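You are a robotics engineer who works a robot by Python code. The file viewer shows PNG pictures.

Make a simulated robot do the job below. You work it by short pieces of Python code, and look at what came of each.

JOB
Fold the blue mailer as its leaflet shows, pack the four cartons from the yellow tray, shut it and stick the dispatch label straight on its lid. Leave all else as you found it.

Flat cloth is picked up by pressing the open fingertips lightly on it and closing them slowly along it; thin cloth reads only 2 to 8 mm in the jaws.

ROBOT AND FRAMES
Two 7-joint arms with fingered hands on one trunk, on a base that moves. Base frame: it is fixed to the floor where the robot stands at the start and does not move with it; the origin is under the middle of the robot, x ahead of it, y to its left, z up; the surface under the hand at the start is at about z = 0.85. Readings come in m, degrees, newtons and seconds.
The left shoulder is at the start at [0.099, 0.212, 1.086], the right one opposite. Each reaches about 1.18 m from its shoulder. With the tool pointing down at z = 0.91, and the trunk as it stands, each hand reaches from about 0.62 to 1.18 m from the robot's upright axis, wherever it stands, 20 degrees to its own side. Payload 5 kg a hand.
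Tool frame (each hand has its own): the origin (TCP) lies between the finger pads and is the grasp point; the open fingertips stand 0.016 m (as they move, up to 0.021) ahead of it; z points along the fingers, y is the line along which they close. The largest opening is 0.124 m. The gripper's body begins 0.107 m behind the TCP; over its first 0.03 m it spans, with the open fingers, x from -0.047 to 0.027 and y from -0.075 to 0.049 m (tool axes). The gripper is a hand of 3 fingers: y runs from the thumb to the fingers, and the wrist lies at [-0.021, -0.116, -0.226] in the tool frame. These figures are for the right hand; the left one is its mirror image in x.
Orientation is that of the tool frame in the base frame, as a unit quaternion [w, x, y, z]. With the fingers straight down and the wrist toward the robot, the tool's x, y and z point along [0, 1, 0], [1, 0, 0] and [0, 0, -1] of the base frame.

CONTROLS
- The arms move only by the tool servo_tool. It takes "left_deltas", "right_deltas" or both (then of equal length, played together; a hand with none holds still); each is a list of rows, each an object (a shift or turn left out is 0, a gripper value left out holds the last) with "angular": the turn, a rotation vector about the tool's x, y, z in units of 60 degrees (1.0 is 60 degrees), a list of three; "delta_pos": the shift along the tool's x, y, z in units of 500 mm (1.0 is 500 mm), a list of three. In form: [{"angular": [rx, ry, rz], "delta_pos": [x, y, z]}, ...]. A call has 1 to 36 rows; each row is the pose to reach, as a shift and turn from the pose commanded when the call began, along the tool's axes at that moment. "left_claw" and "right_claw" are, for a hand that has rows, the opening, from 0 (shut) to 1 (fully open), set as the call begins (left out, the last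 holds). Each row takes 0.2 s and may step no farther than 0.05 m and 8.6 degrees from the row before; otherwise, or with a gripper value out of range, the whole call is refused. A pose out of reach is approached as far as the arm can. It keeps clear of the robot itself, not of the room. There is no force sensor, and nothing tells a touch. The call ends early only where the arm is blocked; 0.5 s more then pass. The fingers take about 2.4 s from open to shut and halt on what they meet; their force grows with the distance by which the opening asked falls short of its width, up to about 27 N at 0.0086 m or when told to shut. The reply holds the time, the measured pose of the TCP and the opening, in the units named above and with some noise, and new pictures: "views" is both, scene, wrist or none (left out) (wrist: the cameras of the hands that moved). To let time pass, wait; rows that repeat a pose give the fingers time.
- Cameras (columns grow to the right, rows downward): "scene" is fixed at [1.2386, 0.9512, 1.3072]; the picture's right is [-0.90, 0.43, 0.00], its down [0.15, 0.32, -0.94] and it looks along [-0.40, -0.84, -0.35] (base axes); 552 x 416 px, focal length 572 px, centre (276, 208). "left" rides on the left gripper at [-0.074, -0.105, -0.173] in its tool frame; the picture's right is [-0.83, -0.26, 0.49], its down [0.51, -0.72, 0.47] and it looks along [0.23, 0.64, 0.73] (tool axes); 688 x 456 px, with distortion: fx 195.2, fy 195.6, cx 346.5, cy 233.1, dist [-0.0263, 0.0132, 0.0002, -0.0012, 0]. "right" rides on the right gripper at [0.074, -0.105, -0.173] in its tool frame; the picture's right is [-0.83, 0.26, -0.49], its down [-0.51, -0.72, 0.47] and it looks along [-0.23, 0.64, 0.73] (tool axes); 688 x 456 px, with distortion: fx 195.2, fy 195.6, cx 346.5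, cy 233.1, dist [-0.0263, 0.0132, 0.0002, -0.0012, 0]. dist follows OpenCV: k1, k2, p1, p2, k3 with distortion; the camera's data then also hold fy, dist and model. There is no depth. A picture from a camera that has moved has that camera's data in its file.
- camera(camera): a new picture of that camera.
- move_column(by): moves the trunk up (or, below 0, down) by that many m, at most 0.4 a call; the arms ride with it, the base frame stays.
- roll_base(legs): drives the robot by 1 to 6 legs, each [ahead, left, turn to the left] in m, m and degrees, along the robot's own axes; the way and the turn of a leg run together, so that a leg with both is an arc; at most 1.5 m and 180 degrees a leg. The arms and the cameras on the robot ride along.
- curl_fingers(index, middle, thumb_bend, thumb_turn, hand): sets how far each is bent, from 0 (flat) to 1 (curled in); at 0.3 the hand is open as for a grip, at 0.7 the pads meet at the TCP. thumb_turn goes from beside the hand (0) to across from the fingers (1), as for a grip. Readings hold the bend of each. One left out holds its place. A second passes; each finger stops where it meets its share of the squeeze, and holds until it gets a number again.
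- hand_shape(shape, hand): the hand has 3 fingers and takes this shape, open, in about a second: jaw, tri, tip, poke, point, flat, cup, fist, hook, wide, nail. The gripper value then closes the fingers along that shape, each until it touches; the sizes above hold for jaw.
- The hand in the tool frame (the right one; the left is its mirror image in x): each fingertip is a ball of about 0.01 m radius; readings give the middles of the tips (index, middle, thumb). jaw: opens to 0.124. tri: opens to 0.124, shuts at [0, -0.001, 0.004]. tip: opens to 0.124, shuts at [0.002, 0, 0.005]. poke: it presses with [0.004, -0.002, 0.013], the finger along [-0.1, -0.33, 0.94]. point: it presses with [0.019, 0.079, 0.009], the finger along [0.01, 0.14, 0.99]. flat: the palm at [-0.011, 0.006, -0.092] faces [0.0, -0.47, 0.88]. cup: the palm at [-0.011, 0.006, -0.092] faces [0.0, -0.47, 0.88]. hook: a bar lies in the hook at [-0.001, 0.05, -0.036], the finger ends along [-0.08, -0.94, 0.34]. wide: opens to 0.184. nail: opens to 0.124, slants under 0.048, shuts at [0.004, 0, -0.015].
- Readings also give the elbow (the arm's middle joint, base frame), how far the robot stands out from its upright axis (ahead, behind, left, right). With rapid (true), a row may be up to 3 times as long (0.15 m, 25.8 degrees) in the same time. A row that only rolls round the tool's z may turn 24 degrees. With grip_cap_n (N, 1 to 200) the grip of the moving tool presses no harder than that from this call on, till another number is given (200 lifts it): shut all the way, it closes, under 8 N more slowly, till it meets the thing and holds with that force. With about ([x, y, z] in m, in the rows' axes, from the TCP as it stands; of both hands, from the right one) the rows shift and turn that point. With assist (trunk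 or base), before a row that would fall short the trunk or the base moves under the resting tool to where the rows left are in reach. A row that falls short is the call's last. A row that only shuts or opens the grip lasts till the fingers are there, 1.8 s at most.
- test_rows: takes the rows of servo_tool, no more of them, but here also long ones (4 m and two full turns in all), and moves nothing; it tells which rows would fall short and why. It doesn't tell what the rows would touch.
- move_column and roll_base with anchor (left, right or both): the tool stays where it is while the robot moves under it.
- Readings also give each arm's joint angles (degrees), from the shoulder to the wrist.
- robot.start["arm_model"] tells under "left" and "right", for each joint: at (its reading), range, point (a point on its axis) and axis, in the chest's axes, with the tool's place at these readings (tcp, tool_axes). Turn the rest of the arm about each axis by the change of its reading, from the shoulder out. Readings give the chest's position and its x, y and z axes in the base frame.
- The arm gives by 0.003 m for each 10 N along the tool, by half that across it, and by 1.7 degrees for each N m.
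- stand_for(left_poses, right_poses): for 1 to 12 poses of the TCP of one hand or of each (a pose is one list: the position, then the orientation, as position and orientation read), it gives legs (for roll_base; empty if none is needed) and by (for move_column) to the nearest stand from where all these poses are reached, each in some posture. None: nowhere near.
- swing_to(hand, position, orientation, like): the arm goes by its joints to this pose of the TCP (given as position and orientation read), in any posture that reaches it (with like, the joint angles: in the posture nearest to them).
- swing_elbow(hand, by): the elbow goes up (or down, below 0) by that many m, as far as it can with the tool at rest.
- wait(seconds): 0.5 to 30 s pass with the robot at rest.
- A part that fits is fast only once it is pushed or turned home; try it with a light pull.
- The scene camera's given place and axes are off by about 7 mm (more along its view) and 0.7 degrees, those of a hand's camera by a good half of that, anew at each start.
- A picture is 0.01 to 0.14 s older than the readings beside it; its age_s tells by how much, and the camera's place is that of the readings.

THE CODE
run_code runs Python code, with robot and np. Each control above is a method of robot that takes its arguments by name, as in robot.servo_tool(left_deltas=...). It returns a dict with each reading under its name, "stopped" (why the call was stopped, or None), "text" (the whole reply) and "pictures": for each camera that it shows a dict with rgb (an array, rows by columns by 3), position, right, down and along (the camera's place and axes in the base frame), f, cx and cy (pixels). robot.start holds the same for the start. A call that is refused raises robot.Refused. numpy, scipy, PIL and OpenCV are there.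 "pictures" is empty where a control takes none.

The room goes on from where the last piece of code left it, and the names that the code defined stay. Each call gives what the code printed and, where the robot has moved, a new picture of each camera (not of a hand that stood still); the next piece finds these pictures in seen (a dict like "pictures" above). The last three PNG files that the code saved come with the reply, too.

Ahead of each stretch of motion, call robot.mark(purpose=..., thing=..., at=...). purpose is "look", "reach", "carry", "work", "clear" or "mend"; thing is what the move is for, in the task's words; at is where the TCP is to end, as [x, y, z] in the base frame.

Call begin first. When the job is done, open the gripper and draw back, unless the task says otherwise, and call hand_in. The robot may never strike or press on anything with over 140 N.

Request:
begin()

```text
The code runs in /workdir/runs/start0.
t: 0.0
left_position: [0.8123, -0.0674, 1.1226]
left_orientation: [0.0, 0.706, 0.708, 0.0]
left_finger_gap: 0.1234
left_shape: jaw
left_bend: [0.3, 0.3, 0.3, 0.97]
left_fingertips: [[-0.0094, 0.071, 0.0042], [0.0165, 0.0707, 0.0041], [0.0001, -0.0719, 0.0017]]
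left_joint angles: [119.0, 8.8, -45.6, 89.9, 40.4, -115.2, 51.2]
left_elbow: [0.5749, 0.2559, 1.0498]
right_position: [0.4714, -0.4694, 1.0874]
right_orientation: [0.0, 0.707, 0.707, 0.0]
right_finger_gap: 0.1235
right_shape: jaw
right_bend: [0.3, 0.3, 0.3, 0.97]
right_fingertips: [[0.0095, 0.071, 0.004], [-0.0165, 0.0722, 0.0049], [0.0006, -0.0722, 0.0026]]
right_joint angles: [31.5, 76.0, 52.3, 131.9, 88.7, -104.3, 31.4]
right_elbow: [0.1137, -0.685, 0.9948]
trunk travel left (down, up): [-0.275, 0.288]
robot x, y, heading: [-0.0023, -0.0005, 0.3]
stands out: [0.909, 0.297, 0.346, 0.769]
chest position: [0.0826, -0.0002, 1.0983]
chest axes: [[0.8074, 0.0, -0.59], [0.0, 1.0, 0.0], [0.59, 0.0, 0.8074]]
at 0 s; pictures: scene, right, left
```

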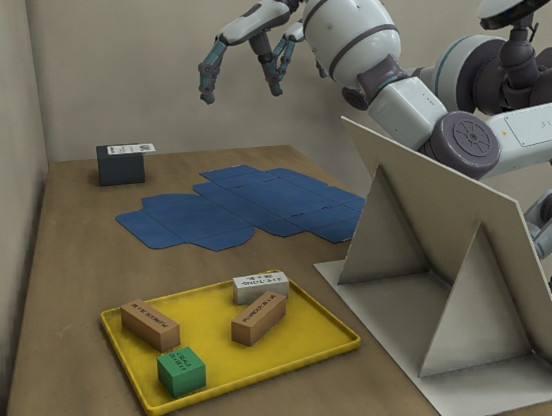

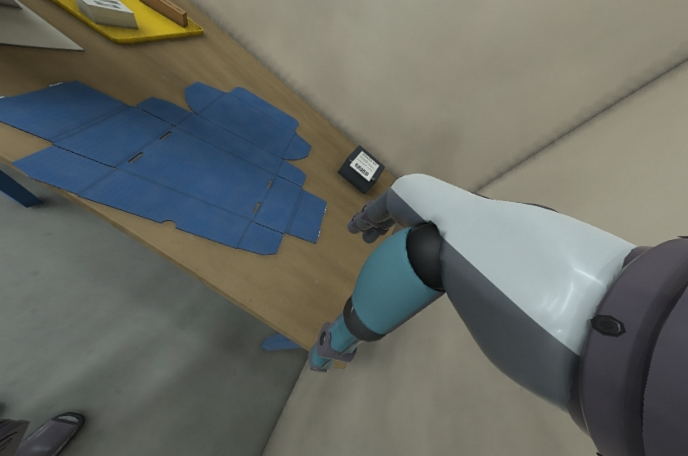

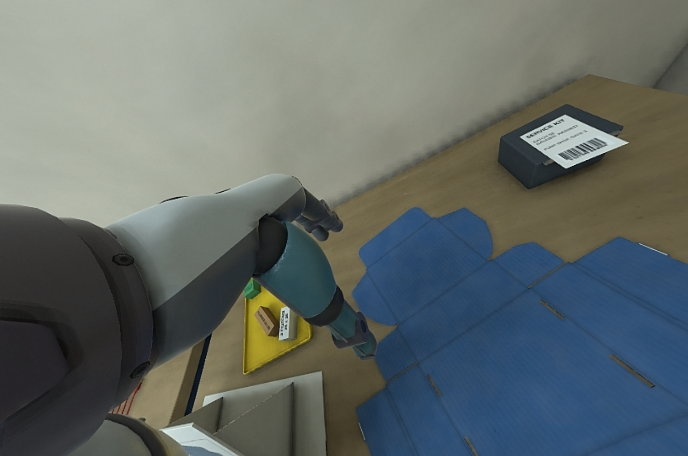

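```python
import numpy as np, cv2, os, json
from PIL import Image
from scipy.spatial.transform import Rotation as Rot
print(os.getcwd())
S=robot.start
print([k for k in S.keys()])
for k,v in S['pictures'].items():
    print(k,{a:b for a,b in v.items() if a!='rgb'})
print(S['arm_model'])
def save(img,name,scale=1,crop=None):
    im=img
    if crop is not None:
        x0,y0,x1,y1=crop; im=im[y0:y1,x0:x1]
    if scale!=1: im=cv2.resize(im,None,fx=scale,fy=scale,interpolation=cv2.INTER_CUBIC)
    Image.fromarray(im).save(name)
for k,v in S['pictures'].items():
    save(v['rgb'],f's0_{k}.png',2)
```

```text
/workdir/runs/start0
['stopped', 'text', 't', 'left_position', 'left_orientation', 'left_finger_gap', 'left_shape', 'left_bend', 'left_fingertips', 'left_joint angles', 'left_elbow', 'right_position', 'right_orientation', 'right_finger_gap', 'right_shape', 'right_bend', 'right_fingertips', 'right_joint angles', 'right_elbow', 'trunk travel left (down, up)', 'robot x, y, heading', 'stands out', 'chest position', 'chest axes', 'pictures', 'arm_model']
scene {'position': array([1.2386, 0.9512, 1.3072]), 'right': array([-0.9018,  0.4321,  0.    ]), 'down': array([ 0.1532,  0.3198, -0.935 ]), 'along': array([-0.404 , -0.8432, -0.3546]), 'f': 571.5, 'cx': 276.0, 'cy': 208.0, 'age_s': 0.028}
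right {'position': array([ 0.368 , -0.3951,  1.2614]), 'right': array([ 0.2608, -0.83  ,  0.4929]), 'down': array([-0.7214, -0.5069, -0.4718]), 'along': array([ 0.6415, -0.2326, -0.731 ]), 'f': 195.2, 'cx': 346.5, 'cy': 233.1, 'fy': 195.6, 'dist': array([-0.0263,  0.0132,  0.0002, -0.0012,  0.    ]), 'model': 'radial', 'age_s': 0.052}
left {'position': array([ 0.7085, -0.1403,  1.2956]), 'right': array([-0.2618, -0.8298, -0.4928]), 'down': array([-0.7214,  0.5075, -0.4712]), 'along': array([ 0.6411,  0.2322, -0.7315]), 'f': 195.2, 'cx': 346.5, 'cy': 233.1, 'fy': 195.6, 'dist': array([-0.0263,  0.0132,  0.0002, -0.0012,  0.    ]), 'model': 'radial', 'age_s': 0.053}
{'left': {'at': [119.04, 8.77, -45.56, 89.87, 40.43, -115.17, 51.19], 'range': [[-66.0, 170.0], [-23.0, 147.0], [-147.0, 147.0], [2.0, 144.0], [-164.0, 164.0], [-115.0, 115.0], [-172.0, 172.0]], 'point': [[0.02, 0.1279, 0.0], [0.02, 0.2117, 0.0], [0.144, 0.2336, 0.0688], [0.4246, 0.2594, 0.2534], [0.4213, 0.1652, 0.3647], [0.3485, -0.0466, 0.5647], [0.4011, -0.0466, 0.5488]], 'axis': [[0.0, -1.0, 0.0], [-0.4854, 0.0, 0.8743], [-0.8641, -0.1525, -0.4797], [0.44, -0.6919, -0.5724], [0.2426, 0.7053, -0.6661], [-0.2258, -0.6267, -0.7459], [-0.9571, -0.0001, 0.2898]], 'slides': [False, False, False, False, False, False, False], 'tcp': [0.575, -0.0679, 0.4509], 'tool_axes': [[-0.0001, 1.0, 0.0], [0.8074, 0.0, 0.59], [0.59, 0.0001, -0.8074]]}, 'right': {'at': [31.53, 75.96, 52.34, 131.91, 88.69, -104.26, 31.41], 'range': [[-66.0, 170.0], [-23.0, 147.0], [-147.0, 147.0], [2.0, 144.0], [-164.0, 164.0], [-115.0, 115.0], [-172.0, 172.0]], 'point': [[0.02, -0.128, 0.0], [0.02, -0.2117, 0.0], [0.0382, -0.351, -0.0297], [0.085, -0.6827, -0.064], [0.0918, -0.6419, 0.0758], [0.093, -0.4903, 0.335], [0.1456, -0.4902, 0.3191]],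 'axis': [[0.0, -1.0, 0.0], [-0.8524, 0.0, -0.5229], [0.1269, -0.9701, -0.2068], [-0.9847, -0.1483, 0.0913], [0.004, 0.505, 0.8631], [0.1515, -0.8535, 0.4987], [0.957, 0.0004, -0.29]], 'slides': [False, False, False, False, False, False, False], 'tcp': [0.3195, -0.4688, 0.2212], 'tool_axes': [[-0.0004, 1.0, 0.0002], [0.8076, 0.0002, 0.5898], [0.5898, 0.0003, -0.8076]]}}
at 0 s; pictures: s0_scene.png, s0_right.png, s0_left.png
```

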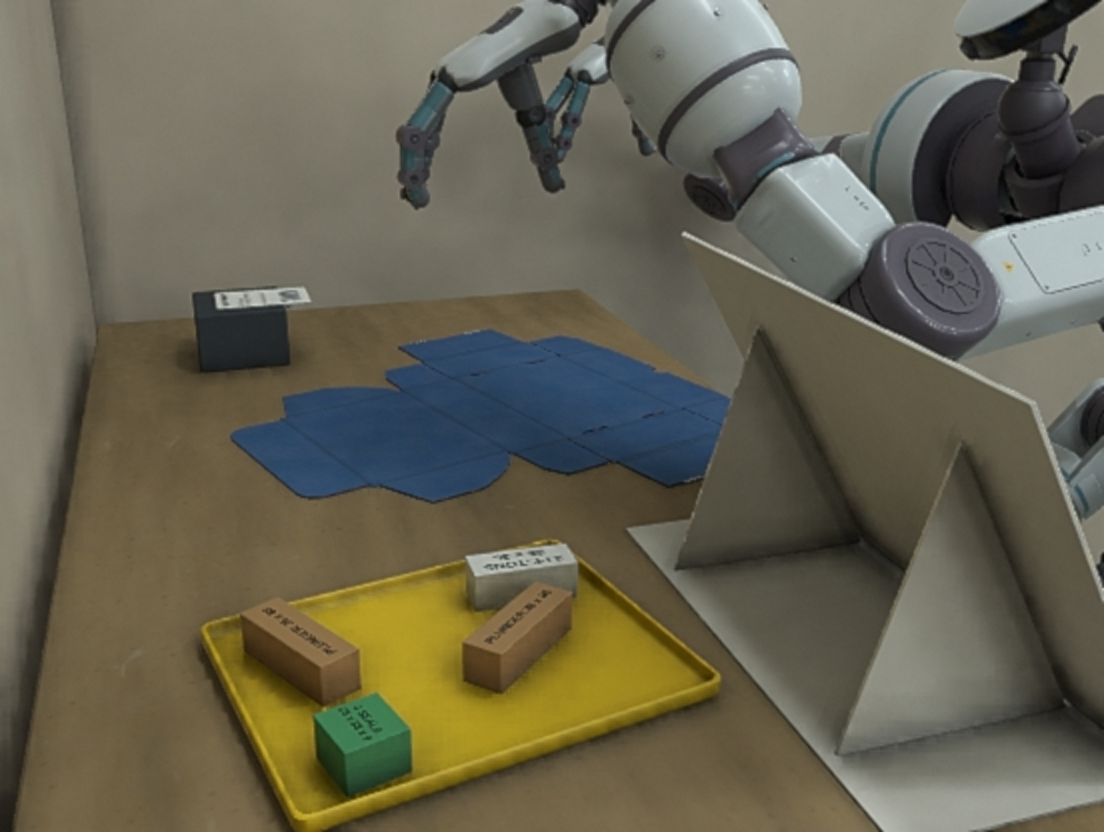

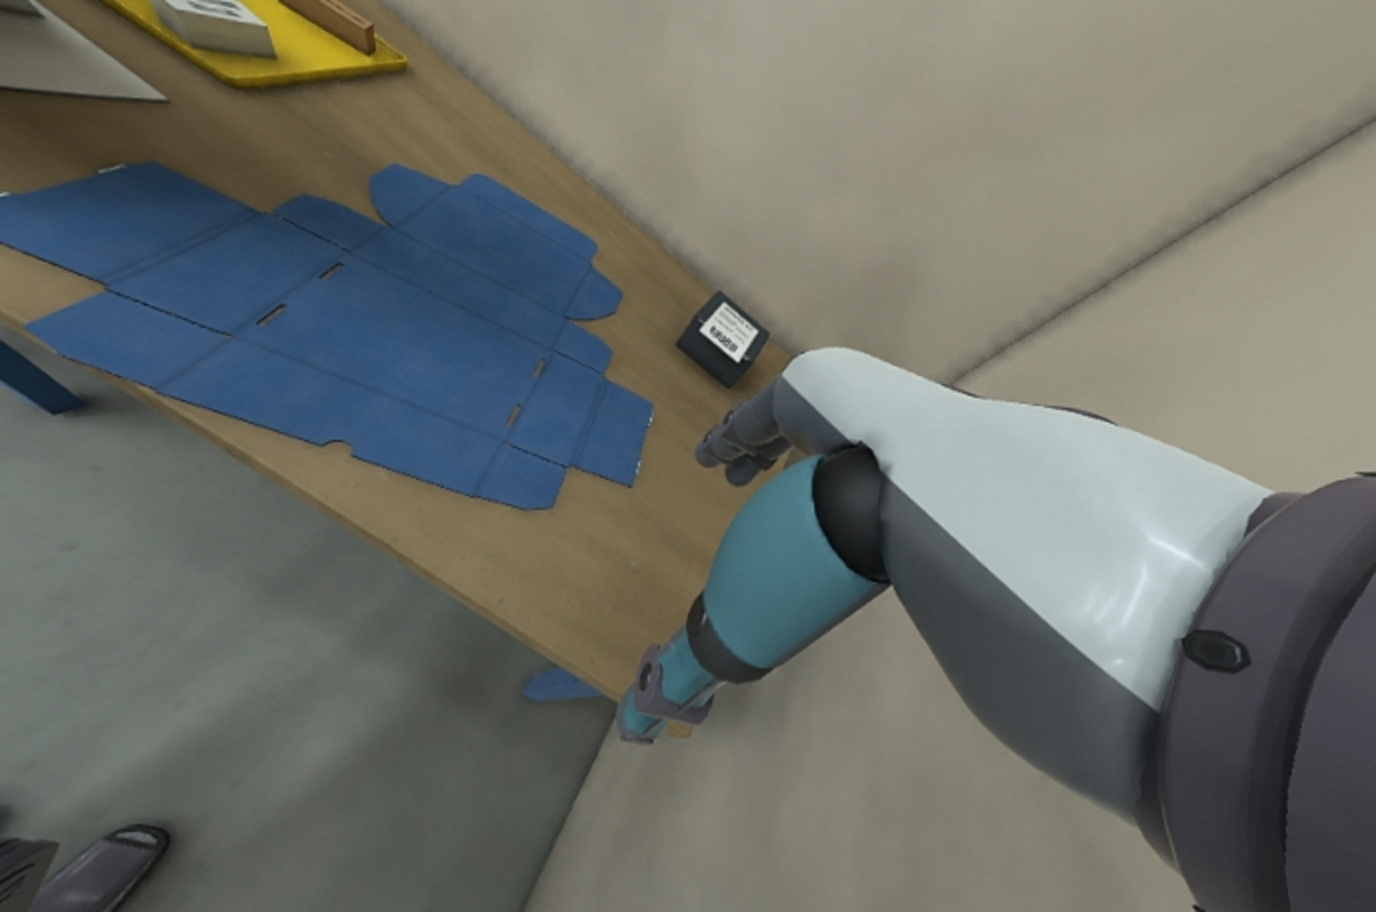

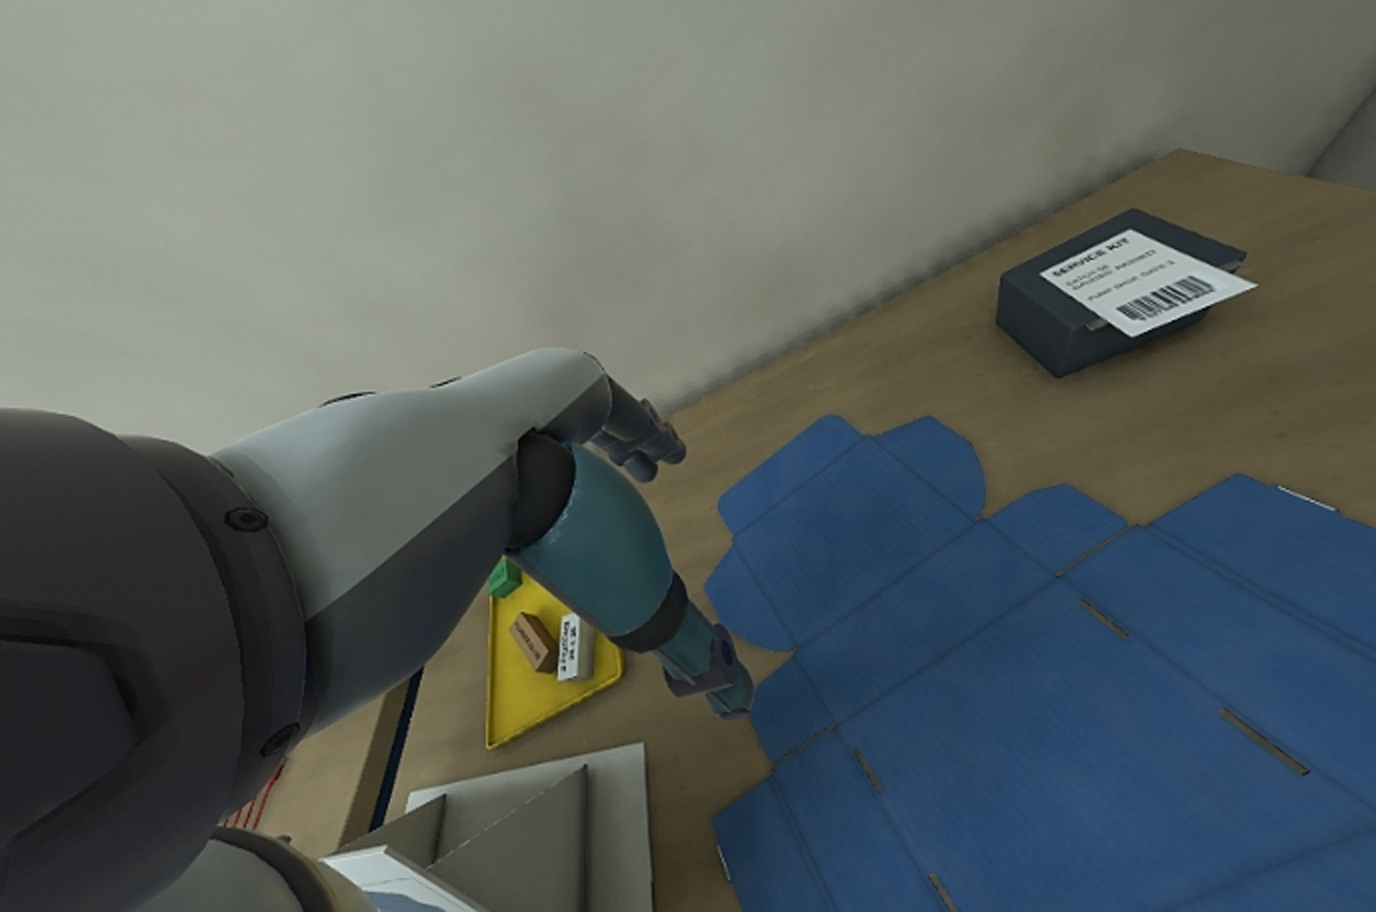

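```python
def Kof(c):
    return np.array([[c['f'],0,c['cx']],[0,c.get('fy',c['f']),c['cy']],[0,0,1.]]), np.array(c.get('dist',np.zeros(5)),float)
def Rof(c): return np.stack([c['right'],c['down'],c['along']],1)
def ray(c,uv):
    K,D=Kof(c)
    p=cv2.undistortPointsIter(np.array(uv,float).reshape(-1,1,2),K,D,None,None,(3,100,1e-9)).reshape(-1,2)
    d=np.c_[p,np.ones(len(p))]@Rof(c).T
    return d/np.linalg.norm(d,axis=1,keepdims=True)
def onz(c,uv,z):
    d=ray(c,uv); t=(z-c['position'][2])/d[:,2]
    return c['position']+d*t[:,None]
def proj(c,P):
    P=np.array(P,float).reshape(-1,3); K,D=Kof(c)
    q=(P-c['position'])@Rof(c)
    z=np.where(q[:,2]>1e-4,q[:,2],1e-4)
    x=q[:,0]/z;y=q[:,1]/z;r2=x*x+y*y
    k=1+D[0]*r2+D[1]*r2**2+D[4]*r2**3
    xd=x*k+2*D[2]*x*y+D[3]*(r2+2*x*x); yd=y*k+D[2]*(r2+2*y*y)+2*D[3]*x*y
    uv=np.c_[K[0,0]*xd+K[0,2],K[1,1]*yd+K[1,2]]
    uv[q[:,2]<=1e-4]=-1e4
    return uv
def tri(obs):
    A=np.zeros((3,3));b=np.zeros(3);ds=[]
    for c,uv in obs:
        d=ray(c,[uv])[0];M=np.eye(3)-np.outer(d,d);A+=M;b+=M@c['position'];ds.append((c['position'],M))
    p=np.linalg.solve(A,b)
    return p,[float(np.linalg.norm(M@(p-o))) for o,M in ds]
def ortho(c,z,xr,yr,res=0.001,grid=0.05):
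    # image: up = +x, left = +y
    xs=np.arange(xr[1],xr[0],-res);ys=np.arange(yr[1],yr[0],-res)
    X,Y=np.meshgrid(xs,ys,indexing='ij')
    uv=proj(c,np.c_[X.ravel(),Y.ravel(),np.full(X.size,z)]).astype(np.float32)
    im=cv2.remap(c['rgb'],uv[:,0].reshape(X.shape),uv[:,1].reshape(X.shape),cv2.INTER_CUBIC)
    im=np.ascontiguousarray(im)
    if grid:
        for x in np.arange(np.ceil(xr[0]/grid)*grid,xr[1],grid):
            r=int(round((xr[1]-x)/res)); cv2.line(im,(0,r),(12,r),(255,255,0),1); cv2.putText(im,f'{x:.2f}',(14,r+4),0,0.4,(255,255,0),1)
            for y in np.arange(np.ceil(yr[0]/grid)*grid,yr[1],grid):
                cc=int(round((yr[1]-y)/res)); cv2.drawMarker(im,(cc,r),(255,255,0),cv2.MARKER_CROSS,5,1)
        for y in np.arange(np.ceil(yr[0]/grid)*grid,yr[1],grid):
            cc=int(round((yr[1]-y)/res)); cv2.putText(im,f'{y:.2f}',(cc-15,12),0,0.4,(255,255,0),1)
    return im
P0=S['pictures']
for k in P0:
    save(ortho(P0[k],0.85,(0.4,1.25),(-0.65,0.75)),f'o_{k}.png')
```

```text
at 0 s; pictures: o_scene.png, o_right.png, o_left.png
```

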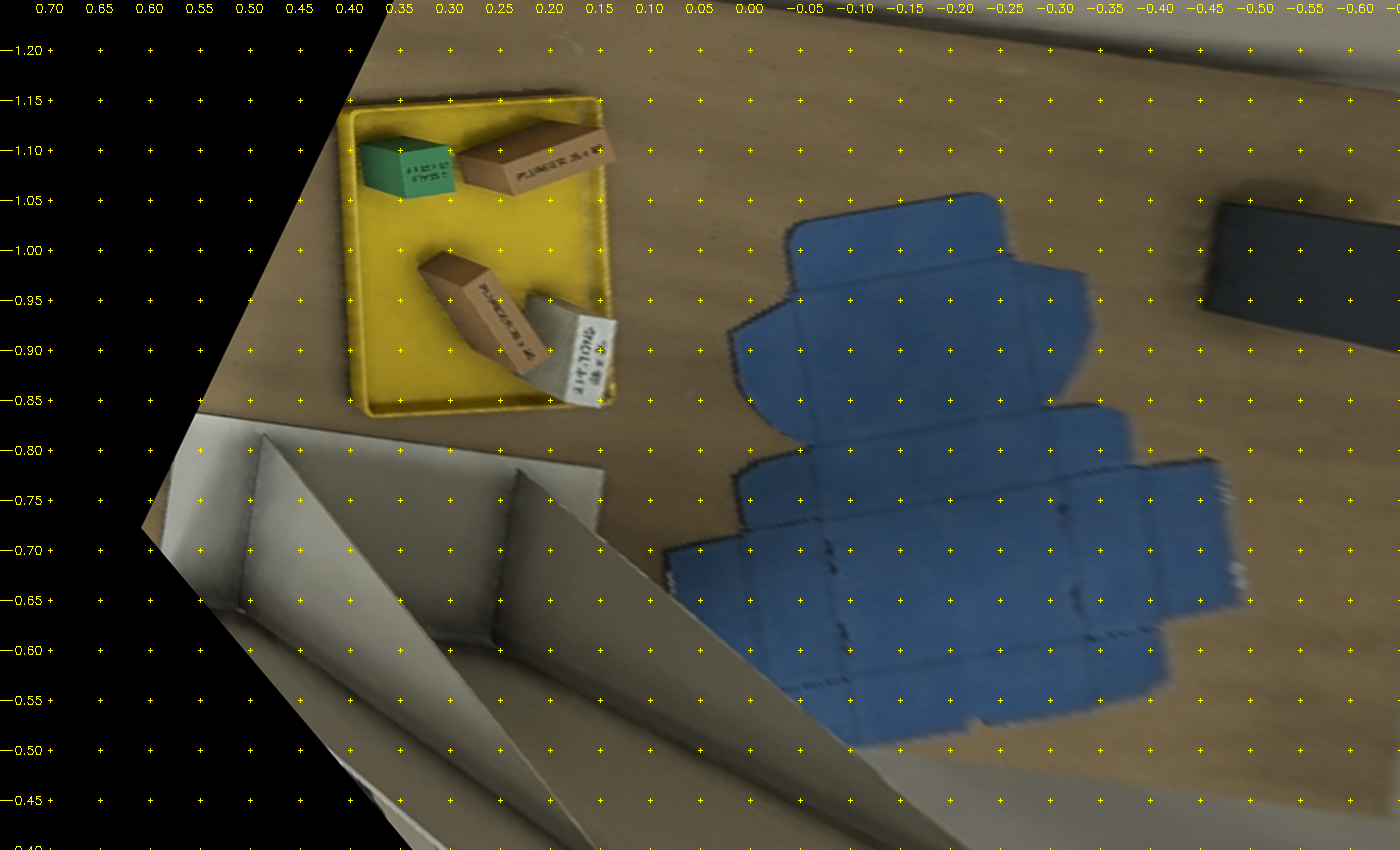

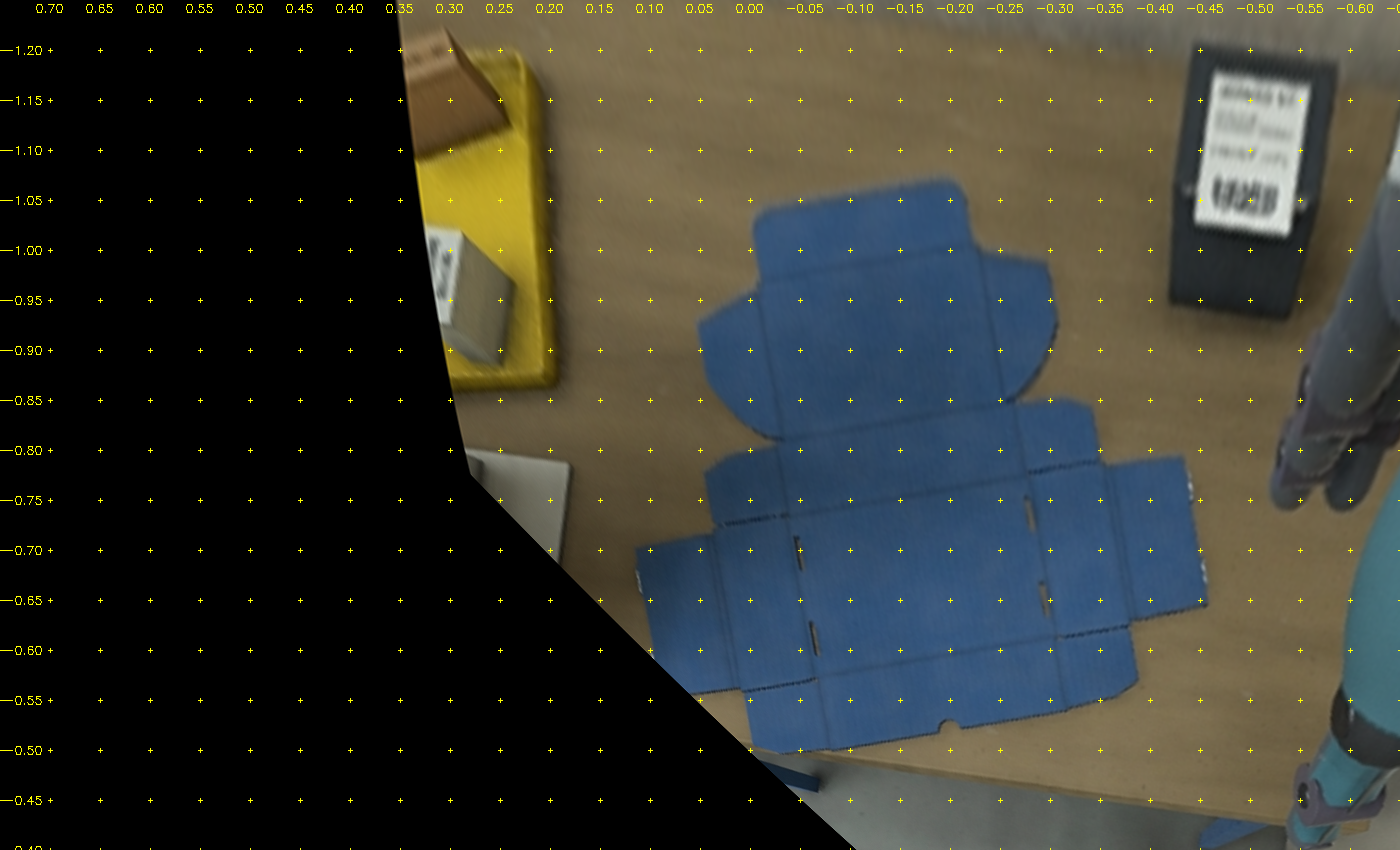

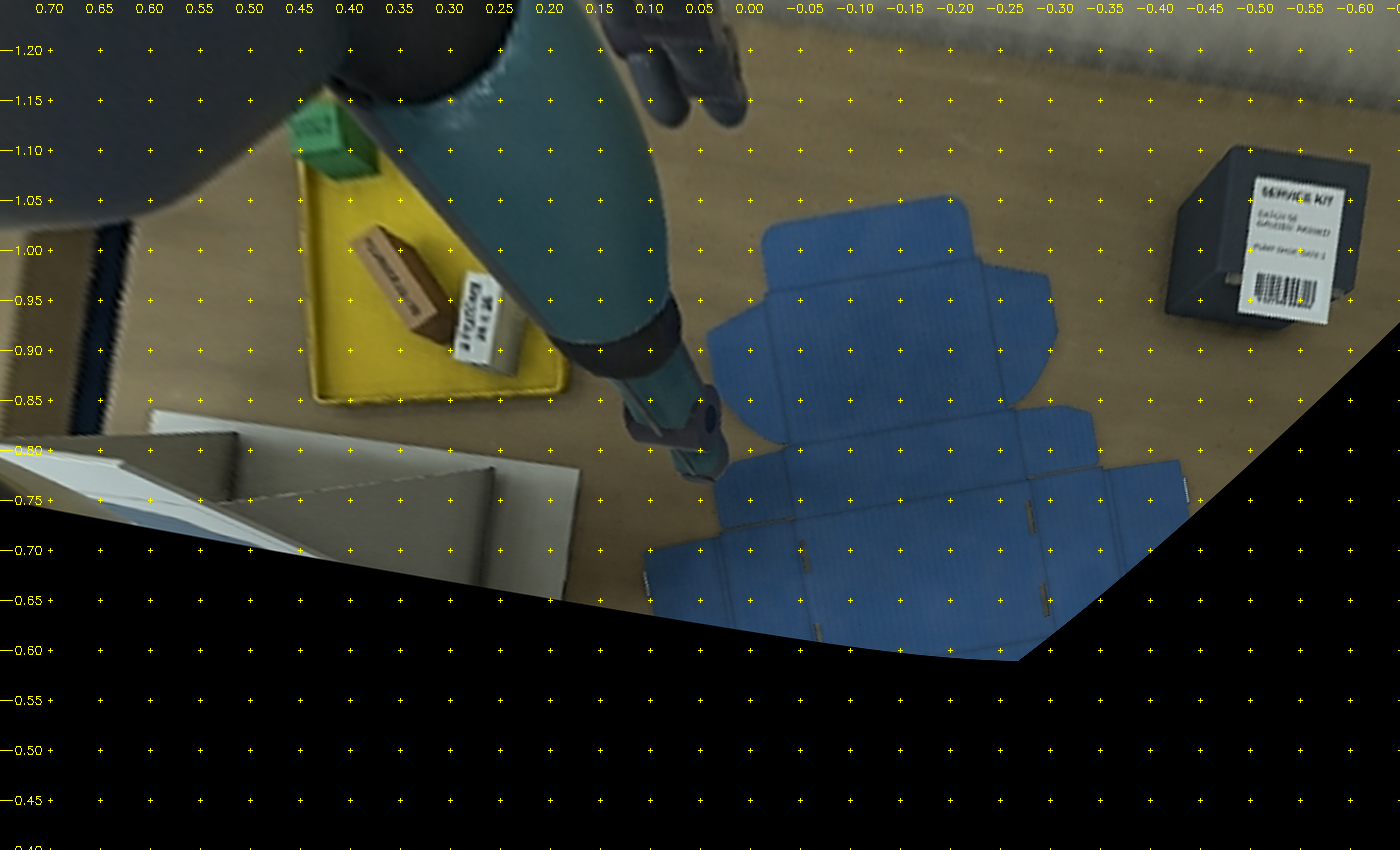

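```python
save(P0['left']['rgb'],'a.png',5,(100,340,360,456))
save(P0['scene']['rgb'],'b.png',4,(300,100,552,416))
save(P0['right']['rgb'],'c.png',4,(0,0,340,270))
```

```text
at 0 s; pictures: a.png, b.png, c.png
```

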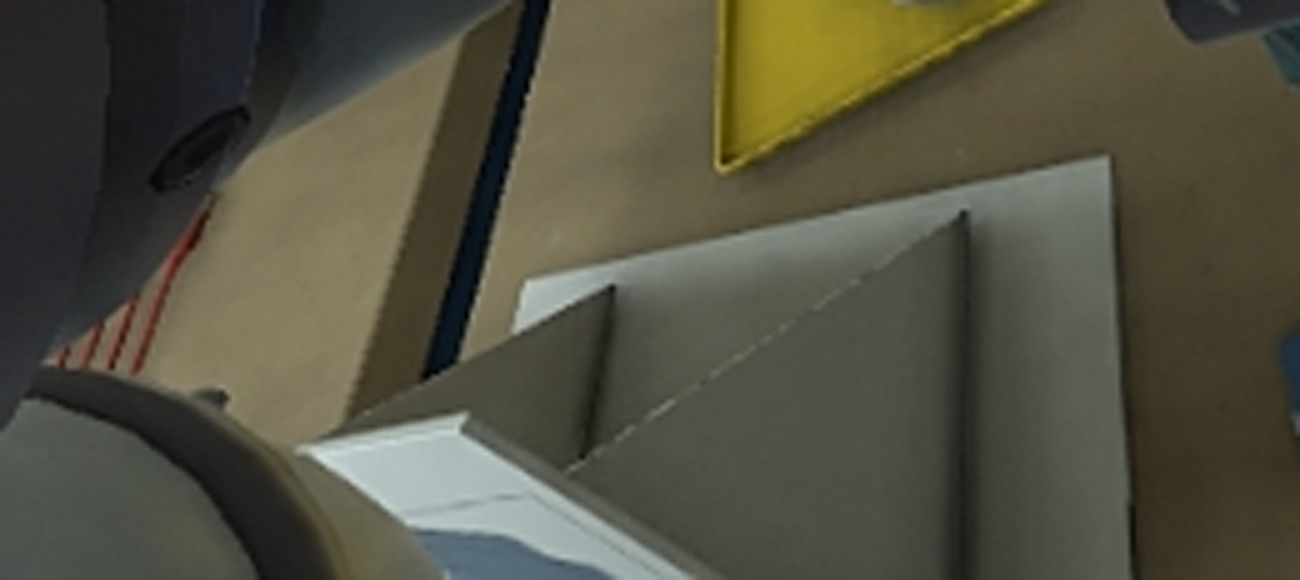

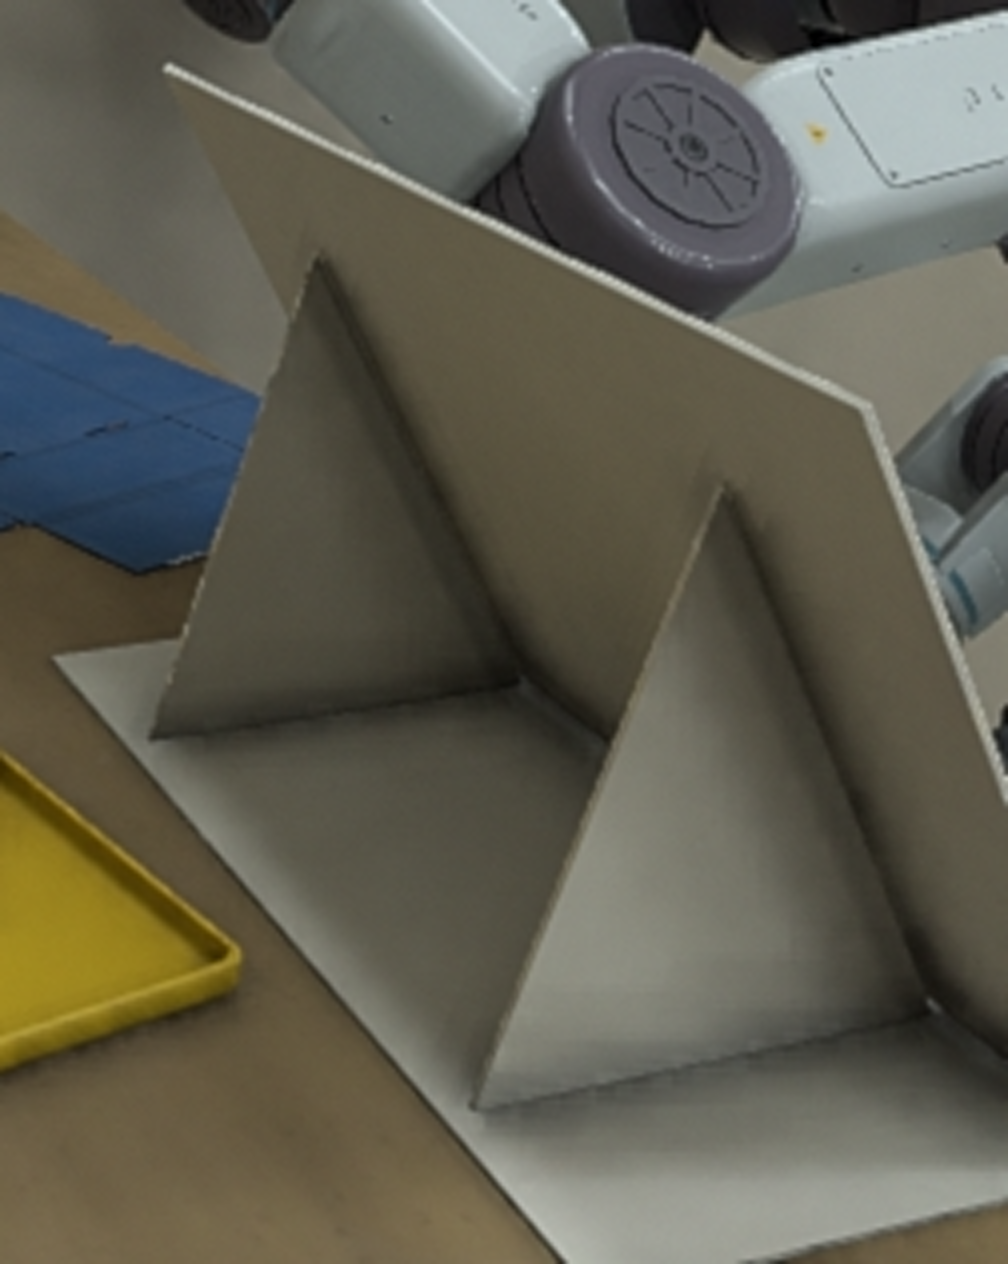

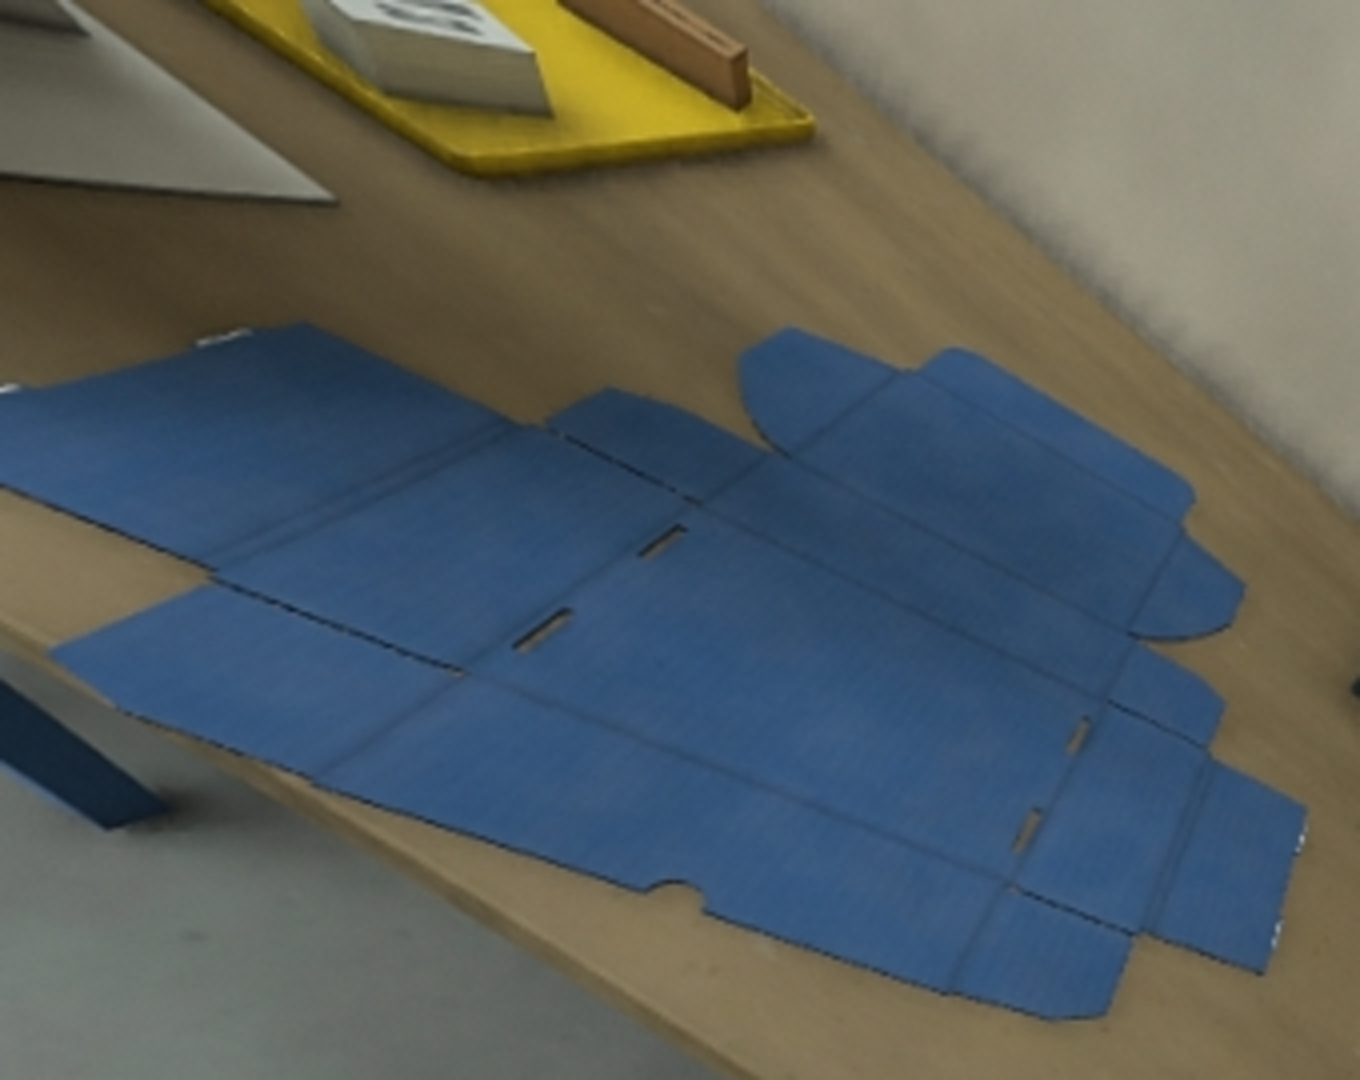

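```python
sc,L0,R0=P0['scene'],P0['left'],P0['right']
print('top right',tri([(sc,(300+168/4,100+68/4)),(L0,(100+465/5,340+415/5))]))
print('top left',tri([(sc,(300+868/4,100+405/4)),(L0,(100+298/5,340+450/5))]))
print('base corner',tri([(sc,(300+54/4,100+657/4)),(L0,(100+1109/5,340+156/5)),(R0,(336/4,203/4))]))
print('rib foot', onz(sc,[(300+520/4,100+680/4),(300+932/4,100+1005/4),(300+152/4,100+738/4),(300+473/4,100+1108/4)],0.853))
AM=S['arm_model']
def fk_chest(hand,q,all=False):
    m=AM[hand];Rm=np.eye(3);t=np.zeros(3);pts=[];axs=[]
    for i in range(7):
        p=np.array(m['point'][i]);a=np.array(m['axis'][i]);a=a/np.linalg.norm(a)
        pts.append(Rm@p+t);axs.append(Rm@a)
        Ri=Rot.from_rotvec(a*np.radians(q[i]-m['at'][i])).as_matrix()
        t=Rm@(p-Ri@p)+t;Rm=Rm@Ri
    tcp=Rm@np.array(m['tcp'])+t;Rt=Rm@np.array(m['tool_axes']).T
    return (tcp,Rt,np.array(pts),np.array(axs)) if all else (tcp,Rt)
def chest(r): return np.array(r['chest position']),np.array(r['chest axes']).T
def fk(hand,q,ch):
    tcp,Rt,pts,axs=fk_chest(hand,q,True);cp,cR=ch
    return cR@tcp+cp,cR@Rt,pts@cR.T+cp,axs@cR.T
for h in ('left','right'):
    o=fk(h,S[h+'_joint angles'],chest(S));print(h,o[0].round(4),o[1].round(3),o[2].round(3))
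```

```text
top right (array([0.74160689, 0.16606656, 1.11657488]), [0.0016988244828739388, 0.001698824482874002])
top left (array([0.74150331, 0.48350625, 1.04115613]), [0.051439683562993194, 0.05143968356299316])
base corner (array([0.7805657 , 0.16478007, 0.85698553]), [0.007115516822317643, 0.002137494551038586, 0.005172089826433377])
rib foot [[0.6107517  0.26191485 0.853     ]
 [0.64391332 0.51260574 0.853     ]
 [0.78291505 0.23782587 0.853     ]
 [0.8188963  0.48981242 0.853     ]]
left [ 0.8129 -0.0677  1.1224] [[-0.001  1.    -0.   ]
 [ 1.     0.001  0.001]
 [ 0.001 -0.    -1.   ]] [[ 0.099  0.128  1.086]
 [ 0.099  0.212  1.086]
 [ 0.239  0.233  1.069]
 [ 0.575  0.259  1.052]
 [ 0.638  0.165  1.144]
 [ 0.697 -0.047  1.348]
 [ 0.73  -0.047  1.304]]
right [ 0.471  -0.469   1.0881] [[-0.     1.    -0.002]
 [ 1.     0.    -0.001]
 [-0.    -0.002 -1.   ]] [[ 0.099 -0.128  1.086]
 [ 0.099 -0.212  1.086]
 [ 0.096 -0.351  1.052]
 [ 0.113 -0.683  0.997]
 [ 0.202 -0.642  1.106]
 [ 0.356 -0.49   1.314]
 [ 0.389 -0.49   1.27 ]]
at 0 s; pictures: none, as the robot has not moved
```

```python
from scipy.optimize import minimize, least_squares
ex=np.array([0.132,0.991,0]);ex/=np.linalg.norm(ex)
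TR=np.array([0.7416,0.166,1.1166]);TL=TR+0.44*ex
back=np.array([ex[1],-ex[0],0])
BR=TR-0.145*back;BR[2]=0.855;BL=BR+0.44*ex
nE=np.cross(TL-TR,BR-TR);nE/=np.linalg.norm(nE);print(nE,proj(sc,[TL,TR,BR,BL]))
CAM={}
for h in('left','right'):
    Rt=Rot.from_quat(np.roll(S[h+'_orientation'],-1)).as_matrix();c=P0[h]
    CAM[h]=(Rt.T@(c['position']-np.array(S[h+'_position'])),Rt.T@Rof(c))
    print(CAM[h])
def camat(h,p,Rt):
    c=dict(P0[h]);Rc=Rt@CAM[h][1];c['position']=p+Rt@CAM[h][0];c['right'],c['down'],c['along']=Rc.T;return c
polyL=np.array([(0,200),(110,222),(160,196),(270,172),(300,175),(345,220),(330,245),(345,290),(380,350),(365,365),(300,330),(260,285),(150,385),(185,456),(0,456)],np.int32)
mk=np.full((456,688),255,np.uint8);cv2.fillPoly(mk,[polyL],0);mk[[0,-1],:]=0;mk[:,[0,-1]]=0
big=np.zeros((456+800,688+800),np.uint8);big[400:-400,400:-400]=mk
sdf=cv2.distanceTransform(big,cv2.DIST_L2,5)-cv2.distanceTransform(255-big,cv2.DIST_L2,5)
from scipy.ndimage import map_coordinates
def free(uv): return map_coordinates(sdf,[np.clip(uv[:,1]+400,0,1255),np.clip(uv[:,0]+400,0,1487)],order=1)
G=np.array([TL+(TR-TL)*a+(BL-TL)*b for a in np.linspace(0,1,5) for b in np.linspace(0,1,4)])
eu=(TR-TL)/0.44;ev=(BL-TL)/np.linalg.norm(BL-TL)
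ch0=chest(S);rng=np.array(AM['left']['range'])
handpts=np.array([[0,0.075,0.005],[0,-0.075,0.005],[0,0.09,-0.05],[0,0.03,-0.13],[0.02,-0.116,-0.226]])
def look_cost(q,verbose=False):
    p,Rt,pts,_=fk('left',q,ch0);c=camat('left',p,Rt)
    uv=proj(c,G);f=free(uv)
    J=np.stack([proj(c,G+0.001*eu)-uv,proj(c,G+0.001*ev)-uv],2)
    sv=np.linalg.svd(J,compute_uv=False)[:,1]
    hp=handpts@Rt.T+p
    d=(np.r_[hp,pts[3:]]-TR)@nE
    cost=-np.log(sv+1e-3).mean()*3-2*np.log(sv.min()+1e-3)+0.01*(np.minimum(f-8,0)**2).sum()+3000*(np.minimum(d-0.07,0)**2).sum()+3000*(np.minimum(hp[:,2]-0.92,0)**2).sum()+0.00003*((q-np.array(S['left_joint angles']))**2).sum()
    if verbose: print('q',q.round(0),'p',p.round(3),'z',Rt[:,2].round(2),'y',Rt[:,1].round(2),'cam',c['position'].round(3),'sv',sv.min().round(2),sv.mean().round(2),'free',f.min().round(),'d',d.min().round(3),'elbow',pts[3].round(2),'wrist',pts[5].round(2),round(cost,2))
    return cost
rs=np.random.RandomState(0);res=[]
for i in range(40):
    q0=np.clip(np.array([60,50,-30,120,0,-40,0])+rs.randn(7)*np.array([30,25,40,15,60,40,70]),rng[:,0]+8,rng[:,1]-8)
    r=minimize(look_cost,q0,bounds=list(zip(rng[:,0]+8,rng[:,1]-8)),method='L-BFGS-B',options={'maxiter':80,'eps':1e-2});res.append((r.fun,r.x))
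res.sort(key=lambda a:a[0])
for f,q in res[:10]: look_cost(q,True)
```

```text
[-0.86697291  0.11547974  0.48479108] [[535.64267007 207.30454157]
 [342.89399849 116.45957825]
 [408.41907577 250.74278162]
 [600.68476581 401.38765153]]
(array([-0.07260607, -0.10400581, -0.173     ]), array([[-0.82905609,  0.5095387 ,  0.2303855 ],
       [-0.26414633, -0.71996147,  0.64175429],
       [ 0.4928    ,  0.4712    ,  0.7315    ]]))
(array([ 0.0743, -0.1034, -0.174 ]), array([[-0.83  , -0.5069, -0.2326],
       [ 0.2608, -0.7214,  0.6415],
       [-0.4929,  0.4718,  0.731 ]]))
q [  95.   52.  -10.  131.   57. -100.  -36.] p [0.67  0.351 1.182] z [ 0.7   0.49 -0.53] y [ 0.55 -0.83 -0.04] cam [0.459 0.335 1.216] sv 0.52 0.69 free 7.0 d 0.067 elbow [0.37 0.59 0.96] wrist [0.46 0.34 1.32] 2.9
q [  82.  132.  -66.  130. -120.   -1. -107.] p [0.51  0.581 0.989] z [ 0.49 -0.28 -0.82] y [0.85 0.36 0.39] cam [0.35  0.528 1.122] sv 0.42 0.59 free 7.0 d 0.144 elbow [-0.11  0.59  1.3 ] wrist [0.3  0.62 1.12] 5.86
q [ 139.   96.  -42.  135.  148. -106.   68.] p [0.247 0.303 1.187] z [-0.51 -0.39 -0.76] y [ 0.86 -0.14 -0.5 ] cam [0.253 0.319 1.4  ] sv 0.28 0.41 free 5.0 d 0.387 elbow [0.07 0.69 1.11] wrist [0.26 0.43 1.41] 6.07
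q [ -58.  103. -139.  136.  110. -107.   -6.] p [0.179 0.408 1.383] z [ 0.94  0.27 -0.19] y [ 0.33 -0.75  0.57] cam [-0.019  0.397  1.299] sv 0.27 0.38 free 8.0 d 0.534 elbow [0.19 0.68 1.11] wrist [-0.07  0.45  1.38] 7.31
q [ 124.  121.  -95.  136. -115.  -17.   99.] p [0.566 0.512 1.078] z [0.93 0.27 0.26] y [ 0.29 -0.95 -0.05] cam [0.392 0.573 0.968] sv 0.19 0.5 free 8.0 d 0.142 elbow [-0.12  0.64  1.09] wrist [0.32 0.56 1.05] 7.4
q [ 143.   49.   72.  136. -133. -104.  147.] p [-0.025  0.459  0.937] z [-0.2  -0.21 -0.96] y [ 0.86 -0.5  -0.07] cam [-0.113  0.487  1.131] sv 0.28 0.35 free 7.0 d 0.401 elbow [0.37 0.59 1.18] wrist [-0.07  0.58  1.16] 7.45
q [  26.  109. -104.   23.  -88.  -92.   69.] p [0.329 1.138 1.177] z [ 0.96 -0.13  0.25] y [ 0.28  0.26 -0.92] cam [0.139 1.203 1.251] sv 0.26 0.26 free 7.0 d 0.446 elbow [0.11 0.68 1.21] wrist [0.08 1.12 1.22] 8.11
q [ 153.  132.   59.  136. -132.  -74.  104.] p [-0.185 -0.035  0.958] z [ 0.05 -0.66 -0.75] y [ 0.99 -0.07  0.13] cam [-0.306  0.034  1.121] sv 0.26 0.3 free 8.0 d 0.64 elbow [-0.22  0.55  0.95] wrist [-0.31  0.14  1.1 ] 8.21
q [ 140.  122.   63.  136. -149.  -68.  115.] p [-0.195 -0.002  1.044] z [ 0.02 -0.76 -0.65] y [ 0.98 -0.1   0.15] cam [-0.314  0.093  1.195] sv 0.25 0.3 free 8.0 d 0.696 elbow [-0.18  0.6   1.03] wrist [-0.31  0.19  1.16] 8.5
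q [ -57.   -2. -137.  136. -125.  -67.   59.] p [ 0.061 -0.198  1.21 ] z [ 0.05 -0.71 -0.7 ] y [ 0.98  0.17 -0.11] cam [-0.034 -0.142  1.394] sv 0.25 0.29 free 7.0 d 0.525 elbow [-0.38  0.17  1.14] wrist [-0.07 -0.04  1.37] 8.56
at 0 s; pictures: none, as the robot has not moved
```

```python
Hh=np.linalg.norm(BL-TL)
def d_easel(P):
    P=np.atleast_2d(P);a=np.clip((P-TL)@eu,0,0.44);b=np.clip((P-TL)@ev,0,Hh)
    return np.linalg.norm(P-(TL+a[:,None]*eu+b[:,None]*ev),axis=1)
def seg(a,b,n=6): return np.linspace(a,b,n)
handpts=np.array([[0,0.075,0.005],[0,-0.075,0.005],[0,0.09,-0.05],[0,-0.06,-0.06],[0,0.03,-0.11],[-0.074,-0.105,-0.173]])
def clear_easel(p,Rt,pts):
    hp=handpts@Rt.T+p
    return min((d_easel(hp)-0.02).min(),(d_easel(np.r_[seg(pts[1],pts[3]),seg(pts[3],pts[5]),seg(pts[5],p-Rt[:,2]*0.15)])-0.065).min())
def look_cost(q,verbose=False):
    p,Rt,pts,_=fk('left',q,ch0);c=camat('left',p,Rt)
    uv=proj(c,G);f=free(uv)
    J=np.stack([proj(c,G+0.001*eu)-uv,proj(c,G+0.001*ev)-uv],2)
    sv=np.linalg.svd(J,compute_uv=False)[:,1]
    d=clear_easel(p,Rt,pts)
    cost=-np.log(sv+1e-3).mean()*3-2*np.log(sv.min()+1e-3)+0.01*(np.minimum(f-6,0)**2).sum()+5000*(min(d-0.055,0)**2)+0.00003*((q-np.array(S['left_joint angles']))**2).sum()
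    if verbose: print('q',q.round(0),'p',p.round(3),'z',Rt[:,2].round(2),'y',Rt[:,1].round(2),'cam',c['position'].round(3),'sv',sv.min().round(2),sv.mean().round(2),'free',f.min().round(),'d',d.round(3),'elbow',pts[3].round(2),'wrist',pts[5].round(2),round(cost,2))
    return cost
out=[]
for i in range(12):
    q0=np.clip(res[0][1]+rs.randn(7)*15*(i>0),rng[:,0]+6,rng[:,1]-6)
    r=minimize(look_cost,q0,bounds=list(zip(rng[:,0]+6,rng[:,1]-6)),method='L-BFGS-B',options={'maxiter':150,'eps':1e-2});out.append((r.fun,r.x))
out.sort(key=lambda a:a[0])
for f,q in out[:6]: look_cost(q,True)
# walls from right picture
print(onz(R0,[(262,452),(305,360),(283,405)],0.0))
print(onz(sc,[(290,145),(49,162)],0.85))
```

```text
q [ 106.   41.  -14.  100.   54. -109.  -44.] p [0.796 0.404 1.182] z [ 0.45  0.43 -0.78] y [ 0.59 -0.8  -0.1 ] cam [0.609 0.383 1.283] sv 0.83 0.87 free 6.0 d 0.054 elbow [0.46 0.52 0.99] wrist [0.64 0.41 1.38] 1.14
q [  99.   44.   -2.  117.   60. -107.  -41.] p [0.703 0.4   1.217] z [ 0.64  0.38 -0.67] y [ 0.55 -0.83  0.05] cam [0.496 0.392 1.274] sv 0.58 0.71 free 5.0 d 0.082 elbow [0.42 0.55 0.96] wrist [0.51 0.42 1.38] 2.56
q [ 100.   47.  -11.  127.   58. -109.  -47.] p [0.677 0.349 1.196] z [ 0.7   0.5  -0.51] y [ 0.46 -0.86 -0.21] cam [0.469 0.345 1.244] sv 0.57 0.66 free 6.0 d 0.053 elbow [0.41 0.56 0.97] wrist [0.48 0.34 1.35] 2.8
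q [ 110.   51.  -27.  133.   56. -109.  -58.] p [0.66  0.314 1.216] z [ 0.79  0.57 -0.22] y [ 0.4  -0.75 -0.53] cam [0.448 0.317 1.25 ] sv 0.53 0.62 free 4.0 d 0.064 elbow [0.41 0.58 1.03] wrist [0.45 0.26 1.35] 3.22
q [ 102.   50.  -25.  110.   56. -103.  -26.] p [0.765 0.391 1.113] z [ 0.34  0.51 -0.79] y [ 0.72 -0.68 -0.12] cam [0.588 0.335 1.22 ] sv 0.6 0.81 free 1.0 d 0.038 elbow [0.4  0.57 0.99] wrist [0.62 0.37 1.32] 3.64
q [140.  63.  66.  24. -34. -95. 166.] p [0.509 1.137 1.048] z [ 0.75  0.56 -0.36] y [ 0.24 -0.73 -0.64] cam [0.309 1.145 1.127] sv 0.36 0.37 free 4.0 d 0.409 elbow [0.28 0.65 1.14] wrist [0.33 1.09 1.22] 6.27
[[ 0.1237592  -0.77383537  0.        ]
 [ 0.49317333 -0.82112742  0.        ]
 [ 0.2857917  -0.79016764  0.        ]]
[[ 0.43340405 -0.62630887  0.85      ]
 [ 1.14344893 -0.75190658  0.85      ]]
at 0 s; pictures: none, as the robot has not moved
```

```python
save(R0['rgb'],'a.png',4,(180,280,420,456))
for c,uv in ((R0,[(480,189),(600,115),(686,60)]),(L0,[(655,85),(686,42)]),(sc,[(48,150),(35,50),(28,5)])):
    d=ray(c,uv);print(c['position'],np.degrees(np.arctan2(d[:,1],d[:,0])))
print(onz(L0,[(590,74),(686,94),(340,205),(450,145)],0.85))
print(onz(R0,[(345,368),(305,348),(15,163),(150,252)],0.85))
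```

```text
[ 0.368  -0.3951  1.2614] [-35.0357924  -35.39463427 -35.06210433]
[ 0.7085 -0.1403  1.2956] [-61.48879431 -61.18776336]
[1.2386 0.9512 1.3072] [-93.26430388 -93.39457944 -93.3551482 ]
[[ 1.1248569  -0.70169851  0.85      ]
 [ 0.96029781 -0.68045973  0.85      ]
 [ 1.22716605 -0.01166775  0.85      ]
 [ 1.18140316 -0.3938075   0.85      ]]
[[ 0.42120806 -0.61938577  0.85      ]
 [ 0.42656185 -0.526085    0.85      ]
 [ 0.50694281 -0.00502645  0.85      ]
 [ 0.46657416 -0.21434982  0.85      ]]
at 0 s; pictures: a.png
```

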